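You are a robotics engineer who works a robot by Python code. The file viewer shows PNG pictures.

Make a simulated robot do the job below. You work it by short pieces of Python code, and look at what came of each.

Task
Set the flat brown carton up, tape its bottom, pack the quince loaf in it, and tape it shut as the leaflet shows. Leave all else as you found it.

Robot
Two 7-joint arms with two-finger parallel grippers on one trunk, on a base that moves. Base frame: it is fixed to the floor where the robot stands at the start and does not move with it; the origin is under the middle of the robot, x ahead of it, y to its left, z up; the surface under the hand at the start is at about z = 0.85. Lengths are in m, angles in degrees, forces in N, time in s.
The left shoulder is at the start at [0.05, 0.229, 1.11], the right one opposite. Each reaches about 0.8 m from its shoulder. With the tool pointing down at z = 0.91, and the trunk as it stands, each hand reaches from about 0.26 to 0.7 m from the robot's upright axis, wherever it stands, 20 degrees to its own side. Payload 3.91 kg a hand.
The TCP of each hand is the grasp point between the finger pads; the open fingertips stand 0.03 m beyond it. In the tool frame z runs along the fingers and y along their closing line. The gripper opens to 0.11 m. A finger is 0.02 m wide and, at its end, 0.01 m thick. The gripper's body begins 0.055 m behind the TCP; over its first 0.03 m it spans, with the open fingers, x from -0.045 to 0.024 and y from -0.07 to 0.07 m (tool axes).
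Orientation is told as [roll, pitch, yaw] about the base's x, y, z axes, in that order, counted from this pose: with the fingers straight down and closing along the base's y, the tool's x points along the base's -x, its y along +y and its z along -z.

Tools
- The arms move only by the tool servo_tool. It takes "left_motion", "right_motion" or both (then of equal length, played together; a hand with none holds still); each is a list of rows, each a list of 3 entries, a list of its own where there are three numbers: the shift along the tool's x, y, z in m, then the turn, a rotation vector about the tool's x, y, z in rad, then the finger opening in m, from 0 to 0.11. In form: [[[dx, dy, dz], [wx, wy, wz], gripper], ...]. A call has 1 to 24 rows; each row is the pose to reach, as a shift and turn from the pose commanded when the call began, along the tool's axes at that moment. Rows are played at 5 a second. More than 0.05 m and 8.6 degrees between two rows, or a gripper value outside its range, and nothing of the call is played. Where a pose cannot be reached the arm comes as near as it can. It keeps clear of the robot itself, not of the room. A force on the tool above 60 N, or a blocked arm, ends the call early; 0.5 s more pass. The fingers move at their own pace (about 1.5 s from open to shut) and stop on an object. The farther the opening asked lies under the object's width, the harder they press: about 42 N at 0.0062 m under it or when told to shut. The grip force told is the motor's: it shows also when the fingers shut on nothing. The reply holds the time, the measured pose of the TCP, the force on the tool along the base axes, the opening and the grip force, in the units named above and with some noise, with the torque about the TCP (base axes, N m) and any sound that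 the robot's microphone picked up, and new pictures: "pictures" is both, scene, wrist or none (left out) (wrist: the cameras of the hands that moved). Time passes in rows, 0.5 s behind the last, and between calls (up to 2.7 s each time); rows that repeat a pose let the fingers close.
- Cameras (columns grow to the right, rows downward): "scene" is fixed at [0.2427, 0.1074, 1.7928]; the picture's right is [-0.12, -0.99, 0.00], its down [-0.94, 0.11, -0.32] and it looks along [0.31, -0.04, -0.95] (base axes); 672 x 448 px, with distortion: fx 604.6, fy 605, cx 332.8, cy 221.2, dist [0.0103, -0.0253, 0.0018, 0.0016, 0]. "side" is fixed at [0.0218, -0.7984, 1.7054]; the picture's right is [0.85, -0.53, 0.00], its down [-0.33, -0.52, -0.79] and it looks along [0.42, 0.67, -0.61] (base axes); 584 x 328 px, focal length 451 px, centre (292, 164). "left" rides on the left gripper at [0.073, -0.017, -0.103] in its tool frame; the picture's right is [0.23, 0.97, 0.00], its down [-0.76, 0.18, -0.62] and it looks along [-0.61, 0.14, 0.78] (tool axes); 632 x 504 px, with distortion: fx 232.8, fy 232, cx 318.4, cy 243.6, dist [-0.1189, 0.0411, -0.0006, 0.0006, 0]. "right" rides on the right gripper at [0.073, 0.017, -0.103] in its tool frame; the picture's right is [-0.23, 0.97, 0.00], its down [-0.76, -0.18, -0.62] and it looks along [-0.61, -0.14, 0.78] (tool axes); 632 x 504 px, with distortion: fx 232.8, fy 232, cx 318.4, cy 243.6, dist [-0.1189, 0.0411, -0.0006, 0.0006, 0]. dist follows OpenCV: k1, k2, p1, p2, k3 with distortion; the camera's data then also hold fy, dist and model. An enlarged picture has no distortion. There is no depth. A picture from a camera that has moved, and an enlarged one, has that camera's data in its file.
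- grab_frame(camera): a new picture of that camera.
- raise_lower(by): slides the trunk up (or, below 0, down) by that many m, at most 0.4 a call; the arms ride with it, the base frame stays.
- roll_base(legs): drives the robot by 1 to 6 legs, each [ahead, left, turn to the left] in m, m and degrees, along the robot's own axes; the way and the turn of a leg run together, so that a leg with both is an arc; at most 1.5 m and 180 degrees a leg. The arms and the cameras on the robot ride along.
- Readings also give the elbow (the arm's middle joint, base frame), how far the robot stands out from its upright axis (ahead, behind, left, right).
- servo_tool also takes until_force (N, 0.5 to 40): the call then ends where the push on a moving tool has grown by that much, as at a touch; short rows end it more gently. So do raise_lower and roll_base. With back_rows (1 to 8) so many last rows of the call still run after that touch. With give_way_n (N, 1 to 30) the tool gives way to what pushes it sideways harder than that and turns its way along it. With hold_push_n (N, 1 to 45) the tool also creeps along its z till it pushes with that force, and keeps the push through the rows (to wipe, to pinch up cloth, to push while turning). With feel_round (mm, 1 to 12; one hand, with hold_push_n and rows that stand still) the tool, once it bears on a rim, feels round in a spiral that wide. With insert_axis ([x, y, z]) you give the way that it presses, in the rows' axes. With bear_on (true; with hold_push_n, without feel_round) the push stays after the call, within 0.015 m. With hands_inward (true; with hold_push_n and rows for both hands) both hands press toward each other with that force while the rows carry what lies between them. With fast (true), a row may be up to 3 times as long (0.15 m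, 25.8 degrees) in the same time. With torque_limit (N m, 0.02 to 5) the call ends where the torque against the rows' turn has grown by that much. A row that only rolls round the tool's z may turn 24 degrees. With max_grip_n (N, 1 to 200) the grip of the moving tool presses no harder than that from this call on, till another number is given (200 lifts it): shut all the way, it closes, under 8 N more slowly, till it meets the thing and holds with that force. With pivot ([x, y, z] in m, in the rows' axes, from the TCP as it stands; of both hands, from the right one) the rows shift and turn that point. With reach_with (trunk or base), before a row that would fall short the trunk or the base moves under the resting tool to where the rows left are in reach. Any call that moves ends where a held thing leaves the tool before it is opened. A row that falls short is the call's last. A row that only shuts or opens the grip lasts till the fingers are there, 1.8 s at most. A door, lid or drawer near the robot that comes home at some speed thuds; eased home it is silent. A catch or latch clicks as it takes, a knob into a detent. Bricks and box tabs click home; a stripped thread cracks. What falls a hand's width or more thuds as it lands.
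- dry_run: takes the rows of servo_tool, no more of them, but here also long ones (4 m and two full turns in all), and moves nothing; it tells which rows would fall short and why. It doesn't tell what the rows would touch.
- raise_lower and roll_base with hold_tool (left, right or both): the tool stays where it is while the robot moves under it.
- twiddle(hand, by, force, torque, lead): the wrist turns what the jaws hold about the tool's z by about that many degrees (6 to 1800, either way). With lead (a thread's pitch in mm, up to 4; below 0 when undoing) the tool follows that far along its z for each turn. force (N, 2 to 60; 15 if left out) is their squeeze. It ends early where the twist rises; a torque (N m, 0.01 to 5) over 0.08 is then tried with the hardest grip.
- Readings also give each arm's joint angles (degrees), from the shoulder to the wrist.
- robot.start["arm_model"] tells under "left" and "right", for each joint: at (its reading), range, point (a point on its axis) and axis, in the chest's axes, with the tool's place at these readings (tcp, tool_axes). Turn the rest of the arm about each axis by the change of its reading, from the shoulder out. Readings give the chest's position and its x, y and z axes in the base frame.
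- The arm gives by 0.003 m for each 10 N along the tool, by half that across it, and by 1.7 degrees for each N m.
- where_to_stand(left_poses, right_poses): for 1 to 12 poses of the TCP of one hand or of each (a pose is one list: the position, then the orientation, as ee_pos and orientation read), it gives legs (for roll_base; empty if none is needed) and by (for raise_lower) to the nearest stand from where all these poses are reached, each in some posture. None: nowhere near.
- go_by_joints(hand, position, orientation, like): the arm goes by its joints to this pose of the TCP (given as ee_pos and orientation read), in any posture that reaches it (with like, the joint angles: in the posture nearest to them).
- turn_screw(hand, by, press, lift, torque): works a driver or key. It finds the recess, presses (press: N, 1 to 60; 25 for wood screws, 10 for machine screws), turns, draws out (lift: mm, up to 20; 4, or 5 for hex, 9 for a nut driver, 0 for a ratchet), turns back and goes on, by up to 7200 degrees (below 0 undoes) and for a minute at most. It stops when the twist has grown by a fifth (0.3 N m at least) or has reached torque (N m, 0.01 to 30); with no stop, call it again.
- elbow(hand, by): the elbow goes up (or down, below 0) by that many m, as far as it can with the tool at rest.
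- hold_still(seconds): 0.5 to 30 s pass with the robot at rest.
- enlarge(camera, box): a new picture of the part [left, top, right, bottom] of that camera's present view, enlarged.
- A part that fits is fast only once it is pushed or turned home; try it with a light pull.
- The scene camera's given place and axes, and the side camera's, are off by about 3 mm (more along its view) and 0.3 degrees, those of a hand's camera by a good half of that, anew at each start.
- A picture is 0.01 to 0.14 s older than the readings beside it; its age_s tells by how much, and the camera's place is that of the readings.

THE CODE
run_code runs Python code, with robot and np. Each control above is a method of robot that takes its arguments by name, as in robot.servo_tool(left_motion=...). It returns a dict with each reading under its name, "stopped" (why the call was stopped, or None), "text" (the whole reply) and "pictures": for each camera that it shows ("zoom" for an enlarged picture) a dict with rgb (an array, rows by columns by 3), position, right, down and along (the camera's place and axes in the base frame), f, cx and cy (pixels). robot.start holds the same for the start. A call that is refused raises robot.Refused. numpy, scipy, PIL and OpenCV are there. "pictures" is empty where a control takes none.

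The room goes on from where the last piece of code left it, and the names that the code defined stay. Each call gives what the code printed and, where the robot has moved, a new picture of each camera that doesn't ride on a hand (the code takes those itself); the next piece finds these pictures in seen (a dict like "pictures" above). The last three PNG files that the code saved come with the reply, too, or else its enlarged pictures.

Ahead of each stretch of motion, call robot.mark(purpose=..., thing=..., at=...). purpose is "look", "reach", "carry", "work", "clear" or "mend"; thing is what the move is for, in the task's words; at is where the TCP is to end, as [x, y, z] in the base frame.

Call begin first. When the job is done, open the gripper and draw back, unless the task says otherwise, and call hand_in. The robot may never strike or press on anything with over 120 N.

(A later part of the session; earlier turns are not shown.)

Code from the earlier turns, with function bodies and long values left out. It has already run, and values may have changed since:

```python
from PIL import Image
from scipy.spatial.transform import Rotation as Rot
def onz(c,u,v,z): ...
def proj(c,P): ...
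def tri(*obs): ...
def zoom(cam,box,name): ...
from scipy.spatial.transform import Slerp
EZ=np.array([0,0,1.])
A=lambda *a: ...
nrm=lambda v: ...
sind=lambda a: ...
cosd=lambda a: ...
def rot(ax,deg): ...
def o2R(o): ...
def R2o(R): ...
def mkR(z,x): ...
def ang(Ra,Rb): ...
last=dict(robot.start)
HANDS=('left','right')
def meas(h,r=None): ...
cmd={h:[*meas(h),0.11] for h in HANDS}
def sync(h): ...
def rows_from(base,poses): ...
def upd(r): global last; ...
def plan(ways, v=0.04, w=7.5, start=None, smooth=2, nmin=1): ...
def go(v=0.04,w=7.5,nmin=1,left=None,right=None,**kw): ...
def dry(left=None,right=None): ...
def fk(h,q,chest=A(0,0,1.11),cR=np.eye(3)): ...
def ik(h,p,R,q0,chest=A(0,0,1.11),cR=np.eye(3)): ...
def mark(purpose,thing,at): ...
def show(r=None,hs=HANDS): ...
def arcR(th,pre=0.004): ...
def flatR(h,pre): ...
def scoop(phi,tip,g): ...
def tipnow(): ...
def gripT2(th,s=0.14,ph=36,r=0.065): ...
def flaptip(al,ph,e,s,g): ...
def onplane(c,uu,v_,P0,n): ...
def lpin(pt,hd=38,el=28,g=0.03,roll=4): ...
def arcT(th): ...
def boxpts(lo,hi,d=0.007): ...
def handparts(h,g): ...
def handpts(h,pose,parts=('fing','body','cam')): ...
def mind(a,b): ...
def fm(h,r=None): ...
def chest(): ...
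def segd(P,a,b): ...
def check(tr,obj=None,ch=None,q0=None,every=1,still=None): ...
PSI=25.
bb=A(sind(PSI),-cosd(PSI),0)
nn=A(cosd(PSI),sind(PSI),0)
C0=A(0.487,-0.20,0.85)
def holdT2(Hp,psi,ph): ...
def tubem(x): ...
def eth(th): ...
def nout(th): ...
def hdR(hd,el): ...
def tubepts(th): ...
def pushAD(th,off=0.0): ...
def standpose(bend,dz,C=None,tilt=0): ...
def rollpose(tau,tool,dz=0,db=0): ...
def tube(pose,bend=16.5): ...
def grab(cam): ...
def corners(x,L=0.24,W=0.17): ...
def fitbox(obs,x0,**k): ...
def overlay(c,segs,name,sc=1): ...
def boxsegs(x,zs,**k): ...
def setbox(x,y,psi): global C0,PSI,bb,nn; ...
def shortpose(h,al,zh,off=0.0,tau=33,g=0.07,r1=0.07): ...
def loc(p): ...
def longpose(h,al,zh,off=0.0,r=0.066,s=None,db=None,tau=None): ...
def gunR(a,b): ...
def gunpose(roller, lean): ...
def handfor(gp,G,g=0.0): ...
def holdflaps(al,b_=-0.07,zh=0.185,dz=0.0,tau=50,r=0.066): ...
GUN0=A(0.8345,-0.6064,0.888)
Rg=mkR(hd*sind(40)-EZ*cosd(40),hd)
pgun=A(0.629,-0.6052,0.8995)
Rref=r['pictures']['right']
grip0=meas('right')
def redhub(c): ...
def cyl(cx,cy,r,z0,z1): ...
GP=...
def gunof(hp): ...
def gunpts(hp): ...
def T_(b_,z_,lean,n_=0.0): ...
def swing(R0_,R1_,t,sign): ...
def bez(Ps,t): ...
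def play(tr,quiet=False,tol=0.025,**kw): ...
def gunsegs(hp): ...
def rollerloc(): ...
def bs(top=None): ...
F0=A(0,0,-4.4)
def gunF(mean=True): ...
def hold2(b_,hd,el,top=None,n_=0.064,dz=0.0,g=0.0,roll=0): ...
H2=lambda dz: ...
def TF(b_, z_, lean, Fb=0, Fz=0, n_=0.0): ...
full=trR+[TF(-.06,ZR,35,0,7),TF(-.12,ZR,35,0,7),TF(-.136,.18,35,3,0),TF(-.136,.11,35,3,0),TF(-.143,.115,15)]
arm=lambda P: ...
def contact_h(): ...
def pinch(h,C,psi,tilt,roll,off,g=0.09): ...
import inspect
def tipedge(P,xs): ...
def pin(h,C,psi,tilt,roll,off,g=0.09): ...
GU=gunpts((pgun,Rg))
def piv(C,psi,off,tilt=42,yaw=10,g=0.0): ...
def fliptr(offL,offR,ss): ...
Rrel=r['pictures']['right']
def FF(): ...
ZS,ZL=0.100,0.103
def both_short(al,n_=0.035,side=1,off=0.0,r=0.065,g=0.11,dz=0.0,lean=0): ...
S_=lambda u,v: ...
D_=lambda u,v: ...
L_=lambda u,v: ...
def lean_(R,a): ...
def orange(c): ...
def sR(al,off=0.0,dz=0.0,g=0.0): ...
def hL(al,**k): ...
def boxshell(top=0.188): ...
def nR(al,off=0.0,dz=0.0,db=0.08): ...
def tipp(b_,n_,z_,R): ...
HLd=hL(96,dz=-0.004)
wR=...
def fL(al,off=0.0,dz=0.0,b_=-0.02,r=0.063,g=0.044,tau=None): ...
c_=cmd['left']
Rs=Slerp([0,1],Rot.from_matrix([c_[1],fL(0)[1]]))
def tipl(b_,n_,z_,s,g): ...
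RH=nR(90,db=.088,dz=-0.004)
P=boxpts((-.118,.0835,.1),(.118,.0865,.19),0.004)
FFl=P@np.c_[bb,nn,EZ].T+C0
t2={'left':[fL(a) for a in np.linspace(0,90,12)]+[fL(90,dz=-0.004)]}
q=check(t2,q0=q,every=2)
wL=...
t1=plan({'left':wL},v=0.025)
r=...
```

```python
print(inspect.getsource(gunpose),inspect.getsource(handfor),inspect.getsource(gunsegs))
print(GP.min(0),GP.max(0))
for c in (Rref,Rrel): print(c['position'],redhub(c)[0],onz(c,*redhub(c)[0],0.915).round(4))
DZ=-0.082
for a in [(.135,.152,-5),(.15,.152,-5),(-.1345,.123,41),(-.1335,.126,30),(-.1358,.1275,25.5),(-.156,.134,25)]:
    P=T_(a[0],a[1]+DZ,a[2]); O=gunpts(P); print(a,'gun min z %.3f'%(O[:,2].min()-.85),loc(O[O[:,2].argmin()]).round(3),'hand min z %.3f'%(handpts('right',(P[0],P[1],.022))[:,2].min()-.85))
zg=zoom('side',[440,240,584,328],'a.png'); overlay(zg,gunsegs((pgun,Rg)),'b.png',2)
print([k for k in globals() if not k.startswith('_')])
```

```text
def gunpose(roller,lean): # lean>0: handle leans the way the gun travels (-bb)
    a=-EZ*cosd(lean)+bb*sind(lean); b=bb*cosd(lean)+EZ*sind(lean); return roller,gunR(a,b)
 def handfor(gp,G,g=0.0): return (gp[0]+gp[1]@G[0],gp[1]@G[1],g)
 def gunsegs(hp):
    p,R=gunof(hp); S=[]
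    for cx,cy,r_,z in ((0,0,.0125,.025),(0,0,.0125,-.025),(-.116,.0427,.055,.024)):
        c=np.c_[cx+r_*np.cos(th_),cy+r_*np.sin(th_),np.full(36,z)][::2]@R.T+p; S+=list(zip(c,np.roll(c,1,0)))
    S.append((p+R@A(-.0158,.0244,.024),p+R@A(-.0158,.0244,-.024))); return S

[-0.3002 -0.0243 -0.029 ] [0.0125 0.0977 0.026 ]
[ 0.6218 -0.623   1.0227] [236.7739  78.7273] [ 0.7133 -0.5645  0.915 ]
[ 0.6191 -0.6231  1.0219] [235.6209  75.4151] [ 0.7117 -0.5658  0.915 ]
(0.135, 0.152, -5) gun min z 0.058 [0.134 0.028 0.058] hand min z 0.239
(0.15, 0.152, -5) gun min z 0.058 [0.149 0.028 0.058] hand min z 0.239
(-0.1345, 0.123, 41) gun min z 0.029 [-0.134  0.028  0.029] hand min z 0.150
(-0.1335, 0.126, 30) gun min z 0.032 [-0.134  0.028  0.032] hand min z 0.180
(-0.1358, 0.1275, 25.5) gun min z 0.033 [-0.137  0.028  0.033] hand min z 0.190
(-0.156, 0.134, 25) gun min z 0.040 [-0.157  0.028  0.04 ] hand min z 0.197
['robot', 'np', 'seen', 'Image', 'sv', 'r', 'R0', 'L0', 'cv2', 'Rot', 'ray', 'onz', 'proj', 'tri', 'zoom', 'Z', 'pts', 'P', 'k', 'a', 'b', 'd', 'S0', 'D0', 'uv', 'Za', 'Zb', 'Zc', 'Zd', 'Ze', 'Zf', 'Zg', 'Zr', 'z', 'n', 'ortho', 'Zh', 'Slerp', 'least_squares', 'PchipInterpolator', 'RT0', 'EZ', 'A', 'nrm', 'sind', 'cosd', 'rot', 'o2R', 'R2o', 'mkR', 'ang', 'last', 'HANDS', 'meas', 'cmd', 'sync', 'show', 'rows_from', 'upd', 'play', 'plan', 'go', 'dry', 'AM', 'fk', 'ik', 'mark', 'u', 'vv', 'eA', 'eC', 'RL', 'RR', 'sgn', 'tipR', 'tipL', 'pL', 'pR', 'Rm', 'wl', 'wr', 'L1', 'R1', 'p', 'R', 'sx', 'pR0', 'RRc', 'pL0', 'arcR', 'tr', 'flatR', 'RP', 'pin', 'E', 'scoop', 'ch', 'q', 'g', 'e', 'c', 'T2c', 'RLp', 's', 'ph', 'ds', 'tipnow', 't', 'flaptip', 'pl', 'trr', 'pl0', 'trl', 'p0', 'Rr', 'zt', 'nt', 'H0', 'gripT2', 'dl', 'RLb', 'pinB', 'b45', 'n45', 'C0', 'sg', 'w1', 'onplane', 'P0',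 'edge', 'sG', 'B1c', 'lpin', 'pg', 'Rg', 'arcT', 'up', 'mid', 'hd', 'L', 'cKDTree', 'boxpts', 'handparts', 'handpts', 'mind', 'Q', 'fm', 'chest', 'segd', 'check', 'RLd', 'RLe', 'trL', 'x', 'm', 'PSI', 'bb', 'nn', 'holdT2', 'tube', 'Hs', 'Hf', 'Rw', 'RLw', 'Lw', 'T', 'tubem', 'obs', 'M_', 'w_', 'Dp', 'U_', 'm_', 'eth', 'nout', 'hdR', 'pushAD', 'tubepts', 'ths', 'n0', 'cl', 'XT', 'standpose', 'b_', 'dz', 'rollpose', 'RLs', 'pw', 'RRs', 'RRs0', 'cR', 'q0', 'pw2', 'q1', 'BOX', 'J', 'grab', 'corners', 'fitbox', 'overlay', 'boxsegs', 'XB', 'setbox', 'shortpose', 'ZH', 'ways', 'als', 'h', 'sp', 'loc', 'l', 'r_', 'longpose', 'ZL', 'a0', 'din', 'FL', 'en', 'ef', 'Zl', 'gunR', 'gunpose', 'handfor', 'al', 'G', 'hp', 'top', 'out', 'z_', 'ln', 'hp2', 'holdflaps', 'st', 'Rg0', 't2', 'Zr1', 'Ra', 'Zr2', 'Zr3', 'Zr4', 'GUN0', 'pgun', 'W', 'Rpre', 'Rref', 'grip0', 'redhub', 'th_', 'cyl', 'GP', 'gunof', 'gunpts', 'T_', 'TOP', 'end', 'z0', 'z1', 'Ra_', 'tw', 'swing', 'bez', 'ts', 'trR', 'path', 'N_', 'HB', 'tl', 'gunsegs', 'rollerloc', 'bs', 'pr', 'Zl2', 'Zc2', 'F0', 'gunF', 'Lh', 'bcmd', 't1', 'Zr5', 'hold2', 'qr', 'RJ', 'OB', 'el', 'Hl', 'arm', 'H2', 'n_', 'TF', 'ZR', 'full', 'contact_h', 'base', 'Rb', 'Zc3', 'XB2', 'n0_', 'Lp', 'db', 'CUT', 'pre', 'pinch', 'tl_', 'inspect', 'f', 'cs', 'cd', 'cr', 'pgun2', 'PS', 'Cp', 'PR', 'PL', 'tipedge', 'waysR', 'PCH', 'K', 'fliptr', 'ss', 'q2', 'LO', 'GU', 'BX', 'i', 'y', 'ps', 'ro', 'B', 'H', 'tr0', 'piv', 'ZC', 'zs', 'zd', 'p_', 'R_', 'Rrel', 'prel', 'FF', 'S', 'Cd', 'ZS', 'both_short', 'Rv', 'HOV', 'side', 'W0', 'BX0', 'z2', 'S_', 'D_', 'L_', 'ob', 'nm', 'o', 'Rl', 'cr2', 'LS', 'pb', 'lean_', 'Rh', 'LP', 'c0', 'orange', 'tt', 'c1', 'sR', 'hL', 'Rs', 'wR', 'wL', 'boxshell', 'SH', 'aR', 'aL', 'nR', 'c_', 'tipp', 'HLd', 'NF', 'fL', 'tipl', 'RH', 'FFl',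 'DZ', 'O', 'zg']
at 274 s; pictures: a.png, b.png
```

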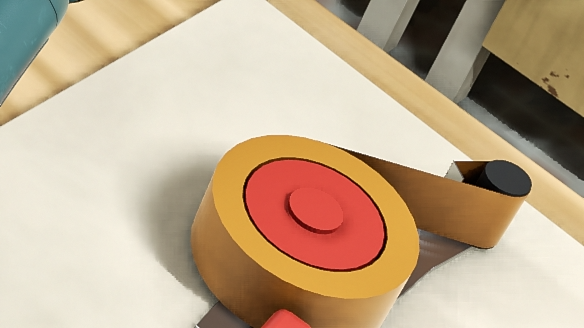

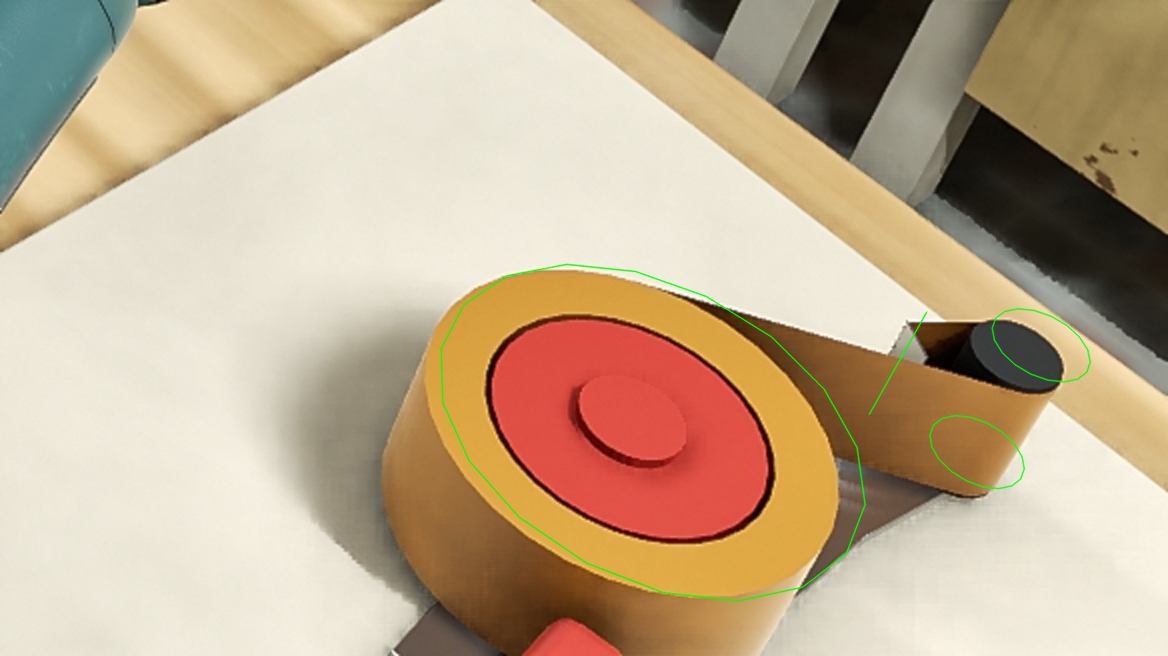

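```python
def blackroller(c):
    im=c['rgb'][275:300,545:575].astype(float).max(2); w=np.clip(60-im,0,None); v,u=np.indices(w.shape); return (w*u).sum()/w.sum()+545,(w*v).sum()/w.sum()+275
def redside(c):
    im=c['rgb'][270:312,495:545].astype(float); w=((im[...,0]-im[...,1]>110)&(abs(im[...,1]-im[...,2])<30))*1.; v,u=np.indices(w.shape); return (w*u).sum()/w.sum()+495,(w*v).sum()/w.sum()+270
cd=grab('side'); d0=robot.start['pictures']['side']
for c in (d0,cd): print(onz(c,*blackroller(c),.912).round(4),onz(c,*redside(c),.912).round(4))
pg2=pgun+A(-0.0016,-0.0013,0)
c_=cmd['right']; Rs=Slerp([0,1],Rot.from_matrix([c_[1],Rg]))
wR=[(c_[0]+EZ*0.012+bb*0.002,c_[1],0.0),(c_[0]+EZ*0.035+bb*0.045,Rs(.15).as_matrix(),0.012),(A(0.575,-0.47,1.015),Rs(.62).as_matrix(),0.04),(A(0.597,-0.58,0.985),Rs(.95).as_matrix(),0.055),(pg2+A(-0.012,0,0.035),Rg,0.055),(pg2,Rg,0.048)]
t1=plan({'right':wR},v=0.03); n=len(t1['right'])
HT=fL(90,dz=-0.0125); t1['left']=[fL(90,dz=-0.010)]+[HT]*(n-1)
check(t1,every=3); print([round(float(mind(handpts('right',p),GU)),3) for p in t1['right']])
mark('reach','tape gun',pg2)
r=play(t1,pictures='wrist'); print(FF()); print(loc(meas('left')[0]+meas('left')[1]@A(-.01,0,.03)))
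cr=r['pictures']['right']; print(cr['position'],Rref['position'],redhub(cr)[0])
Image.fromarray(np.hstack([cr['rgb'],Rref['rgb']])).save('c.png'); overlay(r['pictures']['left'],bs(0.106),'b.png')
```

```text
[ 0.8291 -0.5923  0.912 ] [ 0.7121 -0.5601  0.912 ]
[ 0.8292 -0.5943  0.912 ] [ 0.7102 -0.5612  0.912 ]
 0 hh 0.099 Lh-Rarm 0.259 Rh-Larm 0.252 aa 0.362 r [71, 37, -63, 60, -58, 97, -94] e0 l [68, 33, -82, 111, -129, 41, 26] e0
 3 hh 0.154 Lh-Rarm 0.314 Rh-Larm 0.297 aa 0.411 r [71, 48, -63, 66, -57, 85, -79] e0 l [68, 33, -82, 110, -129, 41, 26] e0
 6 hh 0.203 Lh-Rarm 0.348 Rh-Larm 0.346 aa 0.446 r [70, 57, -64, 74, -61, 72, -63] e0 l [68, 33, -82, 110, -129, 41, 25] e0
 9 hh 0.255 Lh-Rarm 0.349 Rh-Larm 0.385 aa 0.466 r [70, 64, -66, 79, -69, 60, -44] e0 l [68, 33, -81, 110, -129, 41, 25] e0
12 hh 0.307 Lh-Rarm 0.349 Rh-Larm 0.434 aa 0.484 r [71, 68, -69, 79, -82, 52, -22] e0 l [67, 33, -81, 110, -129, 41, 25] e0
15 hh 0.340 Lh-Rarm 0.349 Rh-Larm 0.481 aa 0.497 r [69, 66, -73, 72, -92, 46, -8] e0 l [67, 33, -81, 110, -129, 41, 25] e0
17 hh 0.350 Lh-Rarm 0.349 Rh-Larm 0.500 aa 0.492 r [65, 59, -73, 61, -91, 40, -12] e0 l [67, 33, -81, 110, -129, 41, 25] e0
[0.176, 0.165, 0.154, 0.141, 0.128, 0.12, 0.116, 0.116, 0.118, 0.101, 0.083, 0.07, 0.061, 0.052, 0.041, 0.016, 0.015, 0.005]
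right p [ 0.6243 -0.6075  0.8989] o [   0.    39.7 -171.1] F [ 0.1  0.6 -0.3] T [ 0.02 -0.01  0.01] w 0.048 g 0.0 q [ 64.  59. -72.  62. -92.  41. -12.] err [-3.1 -1.  -0.6]
left p [ 0.4722 -0.1649  0.9796] o [ -0.1  55.8 120.1] F [ 0.7  0.6 13.4] T [-0.26 -0.08  0.04] w 0.0446 g 0.0 q [  69.   33.  -82.  111. -128.   40.   25.] err [-1.4 -0.3 10.7]
t 277.8 stopped None chest [0.0002, -0.1253, 1.1697] {}
{'left': array([-0.2,  0.9, 13.4]), 'right': array([-0.5,  0.4, -0.3])}
[-0.0201 -0.0015  0.1045]
[ 0.6179 -0.6243  1.0235] [ 0.6218 -0.623   1.0227] [235.2284  71.1917]
at 278 s; pictures: scene, side, c.png, b.png
```

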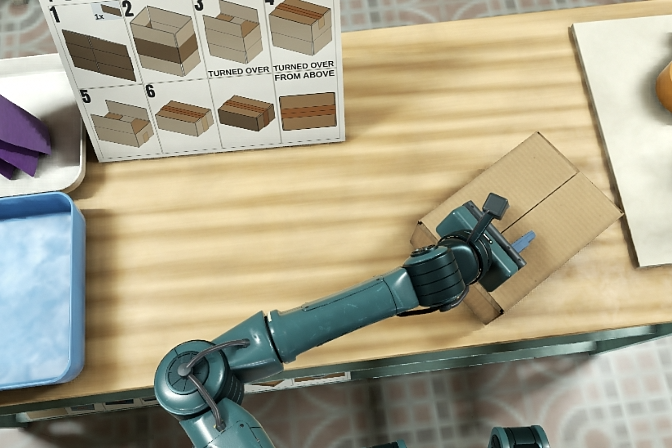

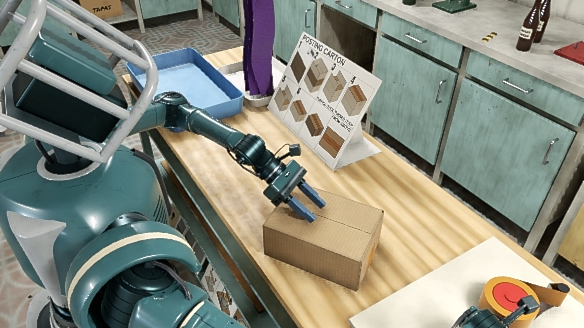

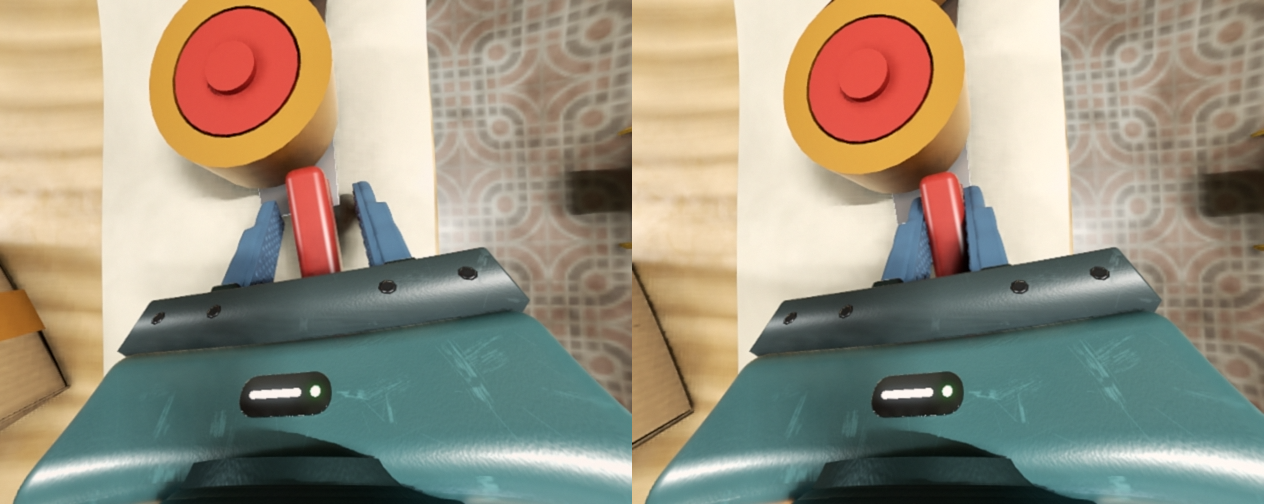

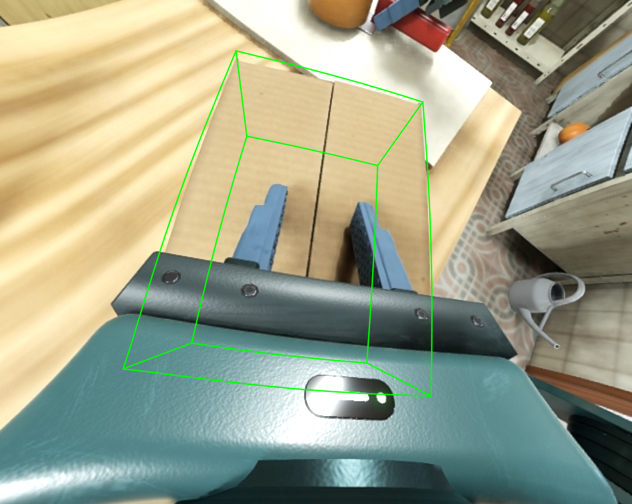

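```python
pg3=pg2+A(0.0023,0.0002,-0.0008)
r=play({'right':[(pg3,Rg,0.04),(pg3,Rg,0.0)]},max_grip_n=200,pictures='wrist')
cr=r['pictures']['right']; print(cr['position'],Rref['position'],redhub(cr)[0]); Rref2=cr; grip2=meas('right'); print(grip0, GUN0)
Image.fromarray(np.hstack([cr['rgb'],Rref['rgb']])).save('c.png')
zs=zoom('scene',[400,110,640,340],'a.png'); zd=zoom('side',[250,165,400,295],'b.png'); zl=zoom('left',[180,30,460,280],'c.png')
Image.fromarray(zs['rgb']).resize((1344,896),Image.BICUBIC).save('a.png'); Image.fromarray(zd['rgb']).resize((1168,656),Image.BICUBIC).save('b.png'); Image.fromarray(zl['rgb']).resize((1264,1008),Image.BICUBIC).save('c.png')
```

```text
right p [ 0.6273 -0.6062  0.8989] o [   0.1   39.9 -171.2] F [ 1.5 -0.1  1. ] T [ 0.01  0.02 -0.06] w 0.0219 g 42.6 q [ 64.  59. -72.  61. -92.  41. -12.] err [-2.4  0.1  0.2]
t 279.1 stopped None chest [0.0002, -0.1252, 1.1697] {}
[ 0.6191 -0.6238  1.0241] [ 0.6218 -0.623   1.0227] [236.5292  76.2643]
(array([ 0.6294, -0.605 ,  0.8991]), array([[ 0.7563,  0.1506,  0.6366],
       [ 0.1144, -0.9886,  0.098 ],
       [ 0.6441, -0.0013, -0.7649]])) [ 0.8345 -0.6064  0.888 ]
at 279 s; pictures: scene, side, a.png, b.png, c.png
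```

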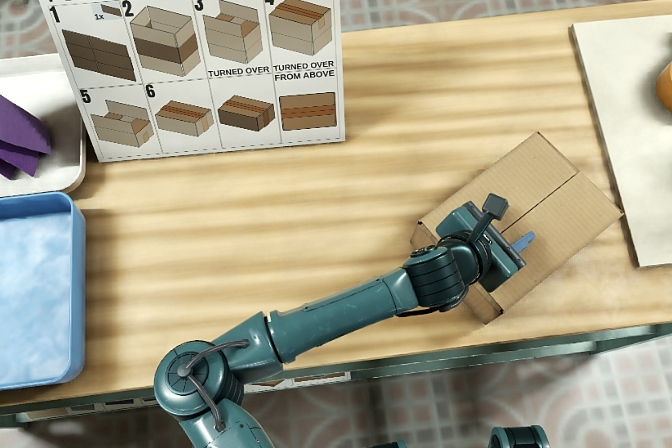

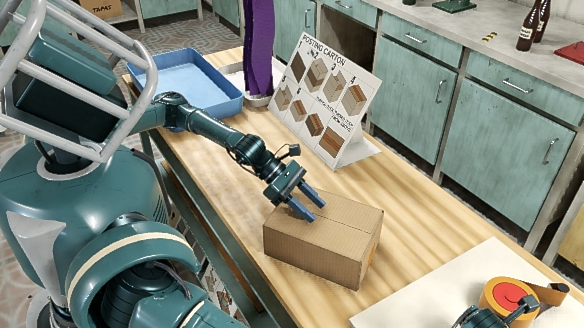

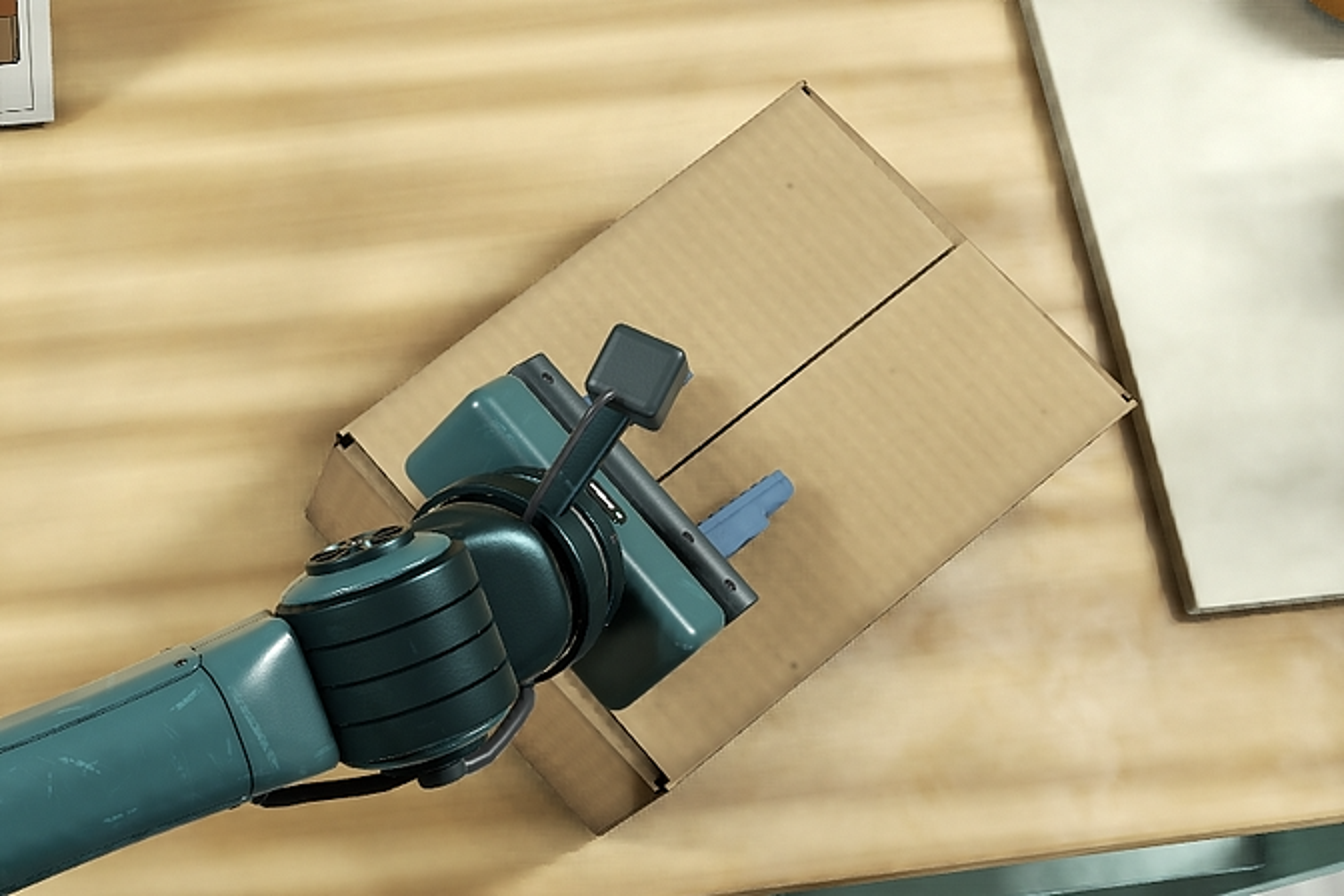

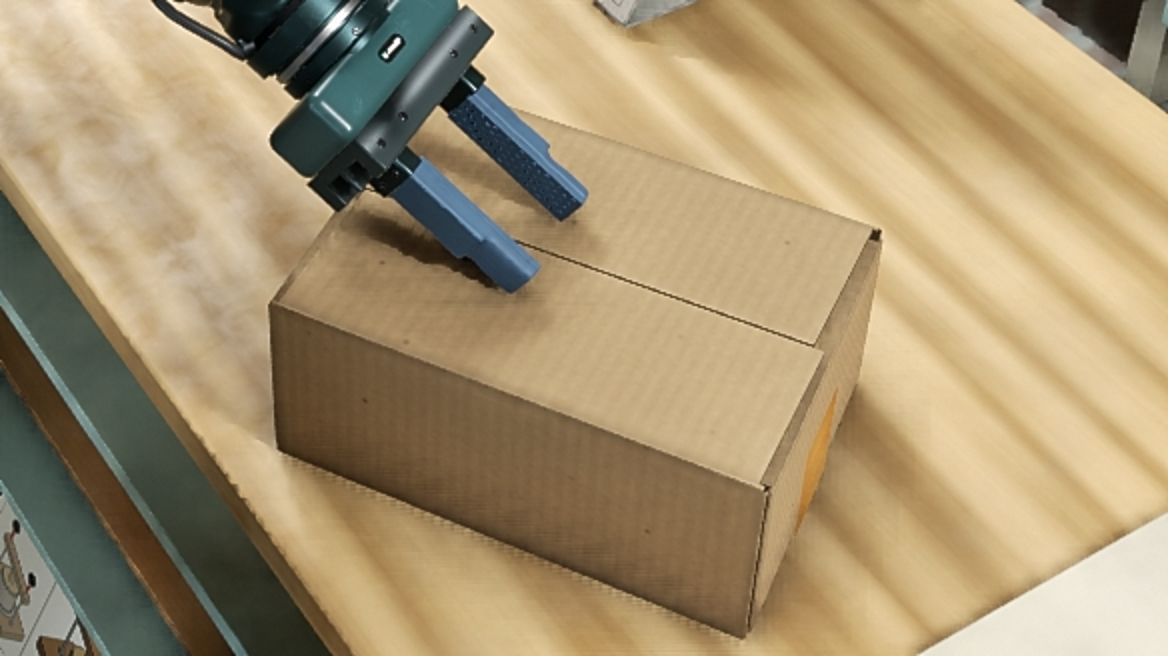

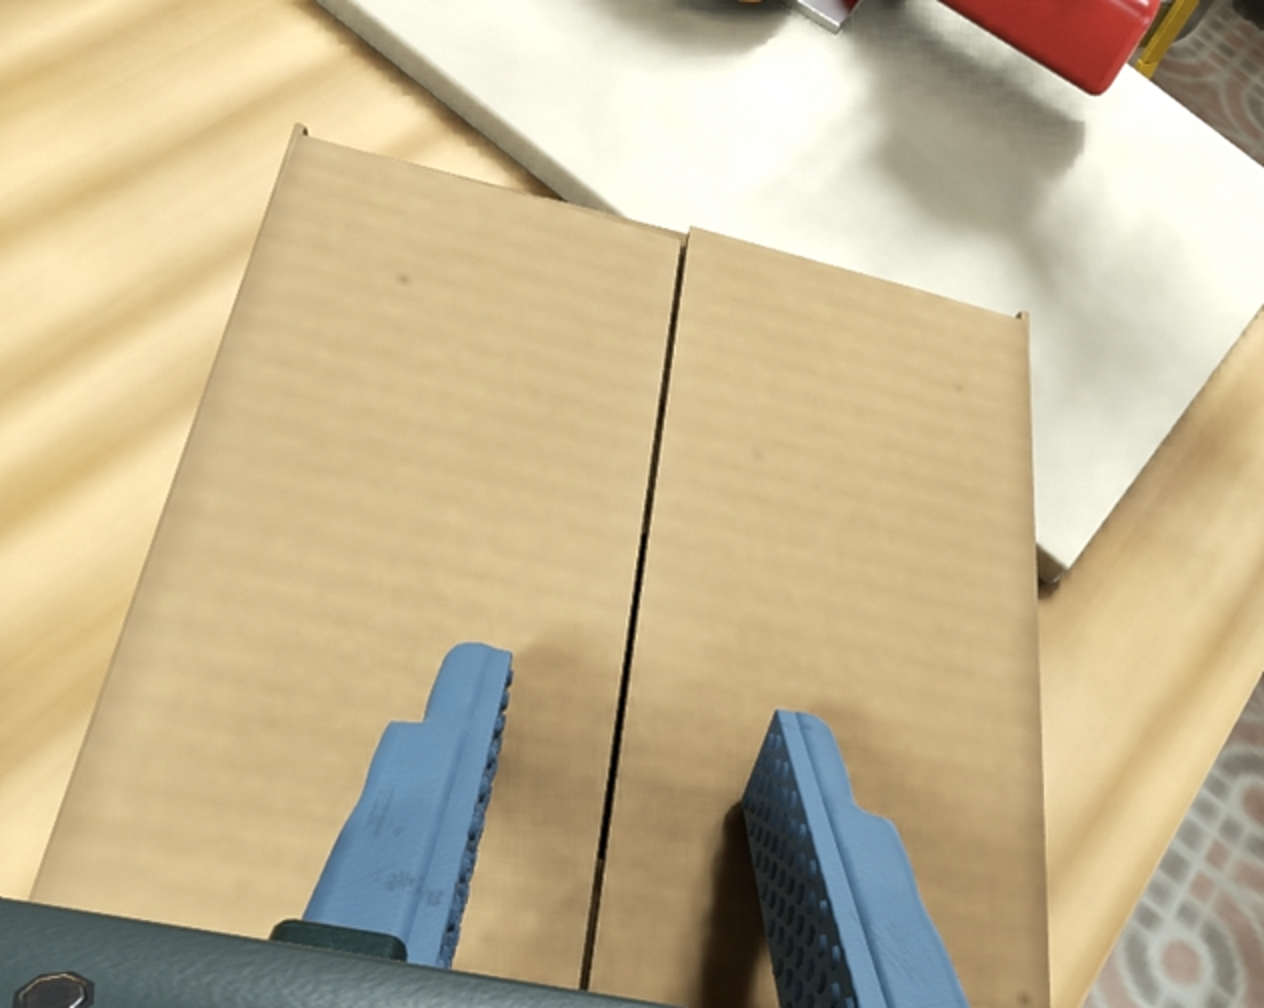

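```python
S_=lambda u,v:(zs,u/2-.25,v/2-.25); D_=lambda u,v:(zd,u/2-.25,v/2-.25); L_=lambda u,v:(zl,u/2-.25,v/2-.25)
for nm,o in dict(C=[L_(300,123),S_(803,82),D_(879,229)],B=[L_(1024,313),S_(1136,403),D_(766,488)],A=[S_(663,793),D_(271,303)],seam=[L_(686,236),S_(957,246),D_(816,346)]).items():
    p,e=tri(*o); print(nm,loc(p).round(4),e,[loc(onz(*k,.85+(.104 if nm=='seam' else .104)))[:2].round(4) for k in o])
for k in (L_(585,985),S_(660,481),D_(520,241),S_(338,437)): print(loc(onz(*k,.85+.104)).round(4))
print(cmd['left'],F0,last['right_joint angles'])
```

```text
C [0.1151 0.0849 0.106 ] [0.0004, 0.0018, 0.0015] [array([0.1171, 0.0858]), array([0.1182, 0.0862]), array([0.1137, 0.0855])]
B [ 0.1224 -0.0873  0.1051] [0.0012, 0.0017, 0.0014] [array([ 0.1229, -0.0866]), array([ 0.125 , -0.0878]), array([ 0.1209, -0.0869])]
A [-0.1174 -0.0892  0.1052] [0.0008, 0.0008] [array([-0.1164, -0.0887]), array([-0.1185, -0.0888])]
seam [ 0.1138 -0.0012  0.1063] [0.0008, 0.0014, 0.0013] [array([ 0.1164, -0.0007]), array([ 0.1168, -0.001 ]), array([ 0.1124, -0.    ])]
[-0.0586 -0.0012  0.104 ]
[-0.0382 -0.0017  0.104 ]
[-0.0344  0.0001  0.104 ]
[-0.1224  0.0845  0.104 ]
[array([ 0.4736, -0.1646,  0.9689]), array([[ 0.2914, -0.8614,  0.4161],
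       [-0.4941, -0.508 , -0.7056],
       [ 0.8192,  0.    , -0.5736]]), 0.044] [ 0.   0.  -4.4] [64.1, 58.7, -71.6, 60.8, -91.7, 40.8, -12.2]
at 279 s; pictures: none, as the robot has not moved
```

```python
setbox(*(C0-nn*0.0011)[:2],PSI); TOP=0.105; DZ=TOP-0.188
Ts=T_(0.15,0.152+DZ,-5); print(Ts[0],R2o(Ts[1]))
N=24; p1=pg3+EZ*0.06
ts=np.linspace(0,1,N+1)[1:]
path=[(pg3+EZ*0.012,Rg,0.0),(pg3+EZ*0.035,Rg,0.0),(p1,Rg,0.0)]+[(bez([p1,p1+A(-0.02,0.0,0.15),Ts[0]+A(-0.01,-0.06,0.09),Ts[0]+EZ*0.01+bb*0.004],t),swing(Rg,Ts[1],t,-1),0.0) for t in ts]+[Ts]
print(max(ang(a[1],b[1]) for a,b in zip(path[:-1],path[1:])))
q=check({'right':path},obj=lambda i:gunpts(path[i]),every=2)
BT=boxpts((-.123,-.088,0),(.123,.088,.106),0.006)@np.c_[bb,nn,EZ].T+C0
print([round(float(mind(BT,gunpts(p))),3) for p in path]); print([round(float(gunpts(p)[:,2].min()-.85),3) for p in path])
print(full if len(str(full))<2500 else len(full))
```

```text
[ 0.5736 -0.3482  1.1161] [ -5.6787 -49.7659  34.7949]
8.279415469678698
 0 hh 0.350 Lh-Rarm 0.349 Rh-Larm 0.498 aa 0.492 | obj-Lh 0.452 -Larm 0.538 -Rarm 0.090 r [65, 59, -71, 62, -92, 42, -11] e0
 2 hh 0.352 Lh-Rarm 0.349 Rh-Larm 0.492 aa 0.496 | obj-Lh 0.445 -Larm 0.528 -Rarm 0.090 r [70, 61, -71, 65, -93, 48, -9] e0
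 4 hh 0.358 Lh-Rarm 0.349 Rh-Larm 0.485 aa 0.501 | obj-Lh 0.414 -Larm 0.496 -Rarm 0.090 r [73, 63, -70, 68, -93, 52, -24] e0
 6 hh 0.352 Lh-Rarm 0.349 Rh-Larm 0.476 aa 0.500 | obj-Lh 0.379 -Larm 0.462 -Rarm 0.090 r [76, 65, -69, 72, -93, 55, -39] e0
 8 hh 0.347 Lh-Rarm 0.349 Rh-Larm 0.466 aa 0.496 | obj-Lh 0.345 -Larm 0.429 -Rarm 0.090 r [79, 66, -68, 76, -93, 58, -52] e0
10 hh 0.345 Lh-Rarm 0.349 Rh-Larm 0.437 aa 0.486 | obj-Lh 0.314 -Larm 0.398 -Rarm 0.090 r [82, 67, -68, 80, -93, 61, -64] e0
12 hh 0.317 Lh-Rarm 0.349 Rh-Larm 0.404 aa 0.472 | obj-Lh 0.274 -Larm 0.366 -Rarm 0.090 r [84, 67, -67, 85, -94, 63, -77] e0
14 hh 0.292 Lh-Rarm 0.349 Rh-Larm 0.375 aa 0.454 | obj-Lh 0.224 -Larm 0.314 -Rarm 0.090 r [86, 66, -67, 88, -94, 64, -89] e0
16 hh 0.266 Lh-Rarm 0.349 Rh-Larm 0.349 aa 0.435 | obj-Lh 0.188 -Larm 0.274 -Rarm 0.090 r [87, 65, -67, 92, -95, 65, -100] e0
18 hh 0.245 Lh-Rarm 0.340 Rh-Larm 0.324 aa 0.414 | obj-Lh 0.169 -Larm 0.249 -Rarm 0.090 r [89, 64, -68, 95, -96, 65, -112] e0
20 hh 0.233 Lh-Rarm 0.320 Rh-Larm 0.308 aa 0.393 | obj-Lh 0.159 -Larm 0.244 -Rarm 0.090 r [89, 62, -68, 98, -98, 65, -125] e0
22 hh 0.215 Lh-Rarm 0.299 Rh-Larm 0.302 aa 0.371 | obj-Lh 0.168 -Larm 0.256 -Rarm 0.090 r [89, 61, -69, 101, -99, 63, -137] e0
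24 hh 0.190 Lh-Rarm 0.278 Rh-Larm 0.277 aa 0.350 | obj-Lh 0.193 -Larm 0.282 -Rarm 0.090 r [89, 60, -71, 102, -101, 61, -150] e0
26 hh 0.174 Lh-Rarm 0.258 Rh-Larm 0.262 aa 0.331 | obj-Lh 0.213 -Larm 0.300 -Rarm 0.090 r [89, 59, -75, 104, -103, 57, -164] e0
27 hh 0.167 Lh-Rarm 0.250 Rh-Larm 0.256 aa 0.324 | obj-Lh 0.210 -Larm 0.297 -Rarm 0.090 r [89, 59, -77, 105, -104, 55, -163] e0
[0.25, 0.25, 0.25, 0.238, 0.225, 0.211, 0.198, 0.184, 0.171, 0.159, 0.148, 0.137, 0.128, 0.119, 0.107, 0.092, 0.077, 0.064, 0.052, 0.041, 0.03, 0.019, 0.008, 0.001, 0.001, 0.003, 0.019, 0.015]
[0.025, 0.048, 0.073, 0.086, 0.097, 0.106, 0.115, 0.123, 0.129, 0.135, 0.14, 0.145, 0.148, 0.151, 0.154, 0.156, 0.157, 0.158, 0.155, 0.146, 0.136, 0.125, 0.114, 0.102, 0.091, 0.079, 0.067, 0.057]
18
at 279 s; pictures: none, as the robot has not moved
```

```python
path=[(pg3+EZ*0.012,Rg,0.0),(pg3+EZ*0.035,Rg,0.0),(p1,Rg,0.0)]+[(bez([p1,p1+A(-0.02,0.0,0.15),Ts[0]+A(-0.01,-0.15,0.12),Ts[0]+EZ*0.025+bb*0.008],t),swing(Rg,Ts[1],t,-1),0.0) for t in ts]+[(Ts[0]+EZ*0.008+bb*0.002,Ts[1],0.0),Ts]
q=check({'right':path},obj=lambda i:gunpts(path[i]),every=2)
print([round(float(mind(BT,gunpts(p))),3) for p in path]); print([loc(gunof(p)[0]).round(3) for p in path[-9:]])
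dry(right=path[:22])
```

```text
0 hh 0.350 Lh-Rarm 0.349 Rh-Larm 0.498 aa 0.492 | obj-Lh 0.452 -Larm 0.538 -Rarm 0.090 r [65, 59, -71, 62, -92, 42, -11] e0
 2 hh 0.352 Lh-Rarm 0.349 Rh-Larm 0.492 aa 0.496 | obj-Lh 0.445 -Larm 0.528 -Rarm 0.090 r [70, 61, -71, 65, -93, 48, -9] e0
 4 hh 0.360 Lh-Rarm 0.349 Rh-Larm 0.487 aa 0.502 | obj-Lh 0.415 -Larm 0.497 -Rarm 0.090 r [73, 63, -70, 68, -92, 52, -25] e0
 6 hh 0.358 Lh-Rarm 0.349 Rh-Larm 0.482 aa 0.505 | obj-Lh 0.384 -Larm 0.467 -Rarm 0.090 r [76, 65, -69, 71, -92, 56, -40] e0
 8 hh 0.361 Lh-Rarm 0.349 Rh-Larm 0.479 aa 0.506 | obj-Lh 0.355 -Larm 0.439 -Rarm 0.090 r [79, 66, -68, 74, -91, 59, -55] e0
10 hh 0.366 Lh-Rarm 0.349 Rh-Larm 0.457 aa 0.503 | obj-Lh 0.330 -Larm 0.415 -Rarm 0.090 r [82, 67, -67, 77, -91, 62, -69] e0
12 hh 0.346 Lh-Rarm 0.349 Rh-Larm 0.432 aa 0.498 | obj-Lh 0.294 -Larm 0.387 -Rarm 0.090 r [85, 67, -66, 80, -91, 65, -82] e0
14 hh 0.328 Lh-Rarm 0.349 Rh-Larm 0.411 aa 0.489 | obj-Lh 0.249 -Larm 0.340 -Rarm 0.090 r [87, 67, -65, 83, -91, 67, -95] e0
16 hh 0.308 Lh-Rarm 0.349 Rh-Larm 0.390 aa 0.476 | obj-Lh 0.217 -Larm 0.304 -Rarm 0.090 r [88, 66, -65, 86, -92, 68, -108] e0
18 hh 0.290 Lh-Rarm 0.349 Rh-Larm 0.368 aa 0.459 | obj-Lh 0.199 -Larm 0.282 -Rarm 0.090 r [89, 65, -65, 90, -92, 68, -120] e0
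20 hh 0.276 Lh-Rarm 0.349 Rh-Larm 0.351 aa 0.436 | obj-Lh 0.193 -Larm 0.274 -Rarm 0.090 r [90, 64, -65, 93, -93, 67, -132] e0
22 hh 0.252 Lh-Rarm 0.337 Rh-Larm 0.338 aa 0.409 | obj-Lh 0.194 -Larm 0.280 -Rarm 0.090 r [90, 63, -66, 97, -95, 66, -144] e0
24 hh 0.216 Lh-Rarm 0.306 Rh-Larm 0.302 aa 0.377 | obj-Lh 0.207 -Larm 0.296 -Rarm 0.090 r [90, 61, -68, 100, -98, 63, -155] e0
26 hh 0.182 Lh-Rarm 0.268 Rh-Larm 0.270 aa 0.340 | obj-Lh 0.216 -Larm 0.303 -Rarm 0.090 r [90, 58, -72, 102, -102, 59, -166] e0
28 hh 0.167 Lh-Rarm 0.250 Rh-Larm 0.256 aa 0.324 | obj-Lh 0.210 -Larm 0.297 -Rarm 0.090 r [89, 59, -76, 105, -104, 55, -163] e0
[0.25, 0.25, 0.25, 0.238, 0.227, 0.215, 0.204, 0.193, 0.183, 0.174, 0.166, 0.159, 0.153, 0.147, 0.135, 0.121, 0.107, 0.095, 0.082, 0.07, 0.058, 0.045, 0.033, 0.021, 0.014, 0.015, 0.023, 0.017, 0.015]
[array([ 0.148, -0.005,  0.172]), array([ 0.145, -0.01 ,  0.16 ]), array([ 0.144, -0.013,  0.148]), array([ 0.145, -0.014,  0.135]), array([ 0.148, -0.012,  0.121]), array([ 0.153, -0.008,  0.108]), array([0.158, 0.   , 0.094]), array([ 0.152, -0.   ,  0.077]), array([0.15 , 0.   , 0.069])]
every row is in reach
at 279 s; pictures: scene, side
```

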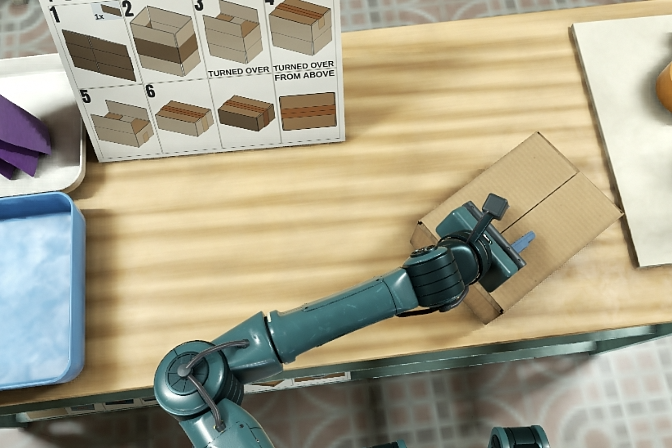

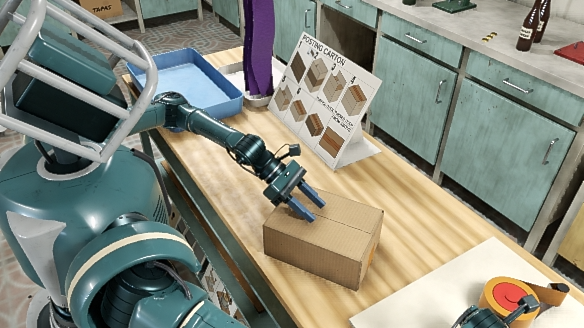

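```python
w=np.interp(np.arange(len(path)),[14,21,24,26,28],[0,1,1,.5,0])
path2=[(p+(bb*0.009+EZ*0.01)*k,R,g) for (p,R,g),k in zip(path,w)]
print(min(float(mind(BT,gunpts(p))) for p in path2[:-2]))
HT=fL(90,dz=-0.017)
mark('carry','tape gun',Ts[0])
r=play({'right':path2[:15]},quiet=True)
if not r['stopped']:
    tl=plan({'left':[HT]},nmin=len(path2)-15)['left']
    r=play({'right':path2[15:],'left':tl},pictures='wrist')
print(FF(),rollerloc(),loc(meas('left')[0]+meas('left')[1]@A(-.01,0,.03)))
cr=grab('right'); print(redhub(cr)[0])
S=gunsegs(meas('right'))+bs()
zd=zoom('side',[330,170,450,295],'a.png'); overlay(zd,S,'a.png',2)
zs=zoom('scene',[510,100,672,240],'b.png'); overlay(zs,S,'b.png',2)
overlay(grab('left'),S,'c.png',2)
```

```text
0.02285178846503105
right p [ 0.5731 -0.3477  1.1159] o [ -5.4 -49.5  34.4] F [ 0.4 -0.2 -4.2] T [0.06 0.08 0.01] w 0.0219 g 41.9 q [  83.   58.  -69.  105. -106.   59. -163.] err [-0.5  0.5 -0.2]
left p [ 0.4729 -0.1663  0.978 ] o [ -0.2  56.5 120. ] F [ 0.3 -0.5 19.7] T [-0.39 -0.07  0.03] w 0.0446 g 0.0 q [  68.   33.  -82.  111. -129.   40.   26.] err [ 0.3 -1.2 13.6]
t 286.9 stopped None chest [0.0001, -0.1253, 1.1702] {}
{'left': array([ 0.6,  0. , 19.7]), 'right': array([ 0.4,  0.2, -4.2])} (array([ 0.1488, -0.001 ,  0.0688]), np.float64(-5.2), array([-0.0032, -1.    ,  0.0049])) [-0.0182 -0.0004  0.1031]
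[230.4607  82.3602]
at 287 s; pictures: scene, side, a.png, b.png, c.png
```

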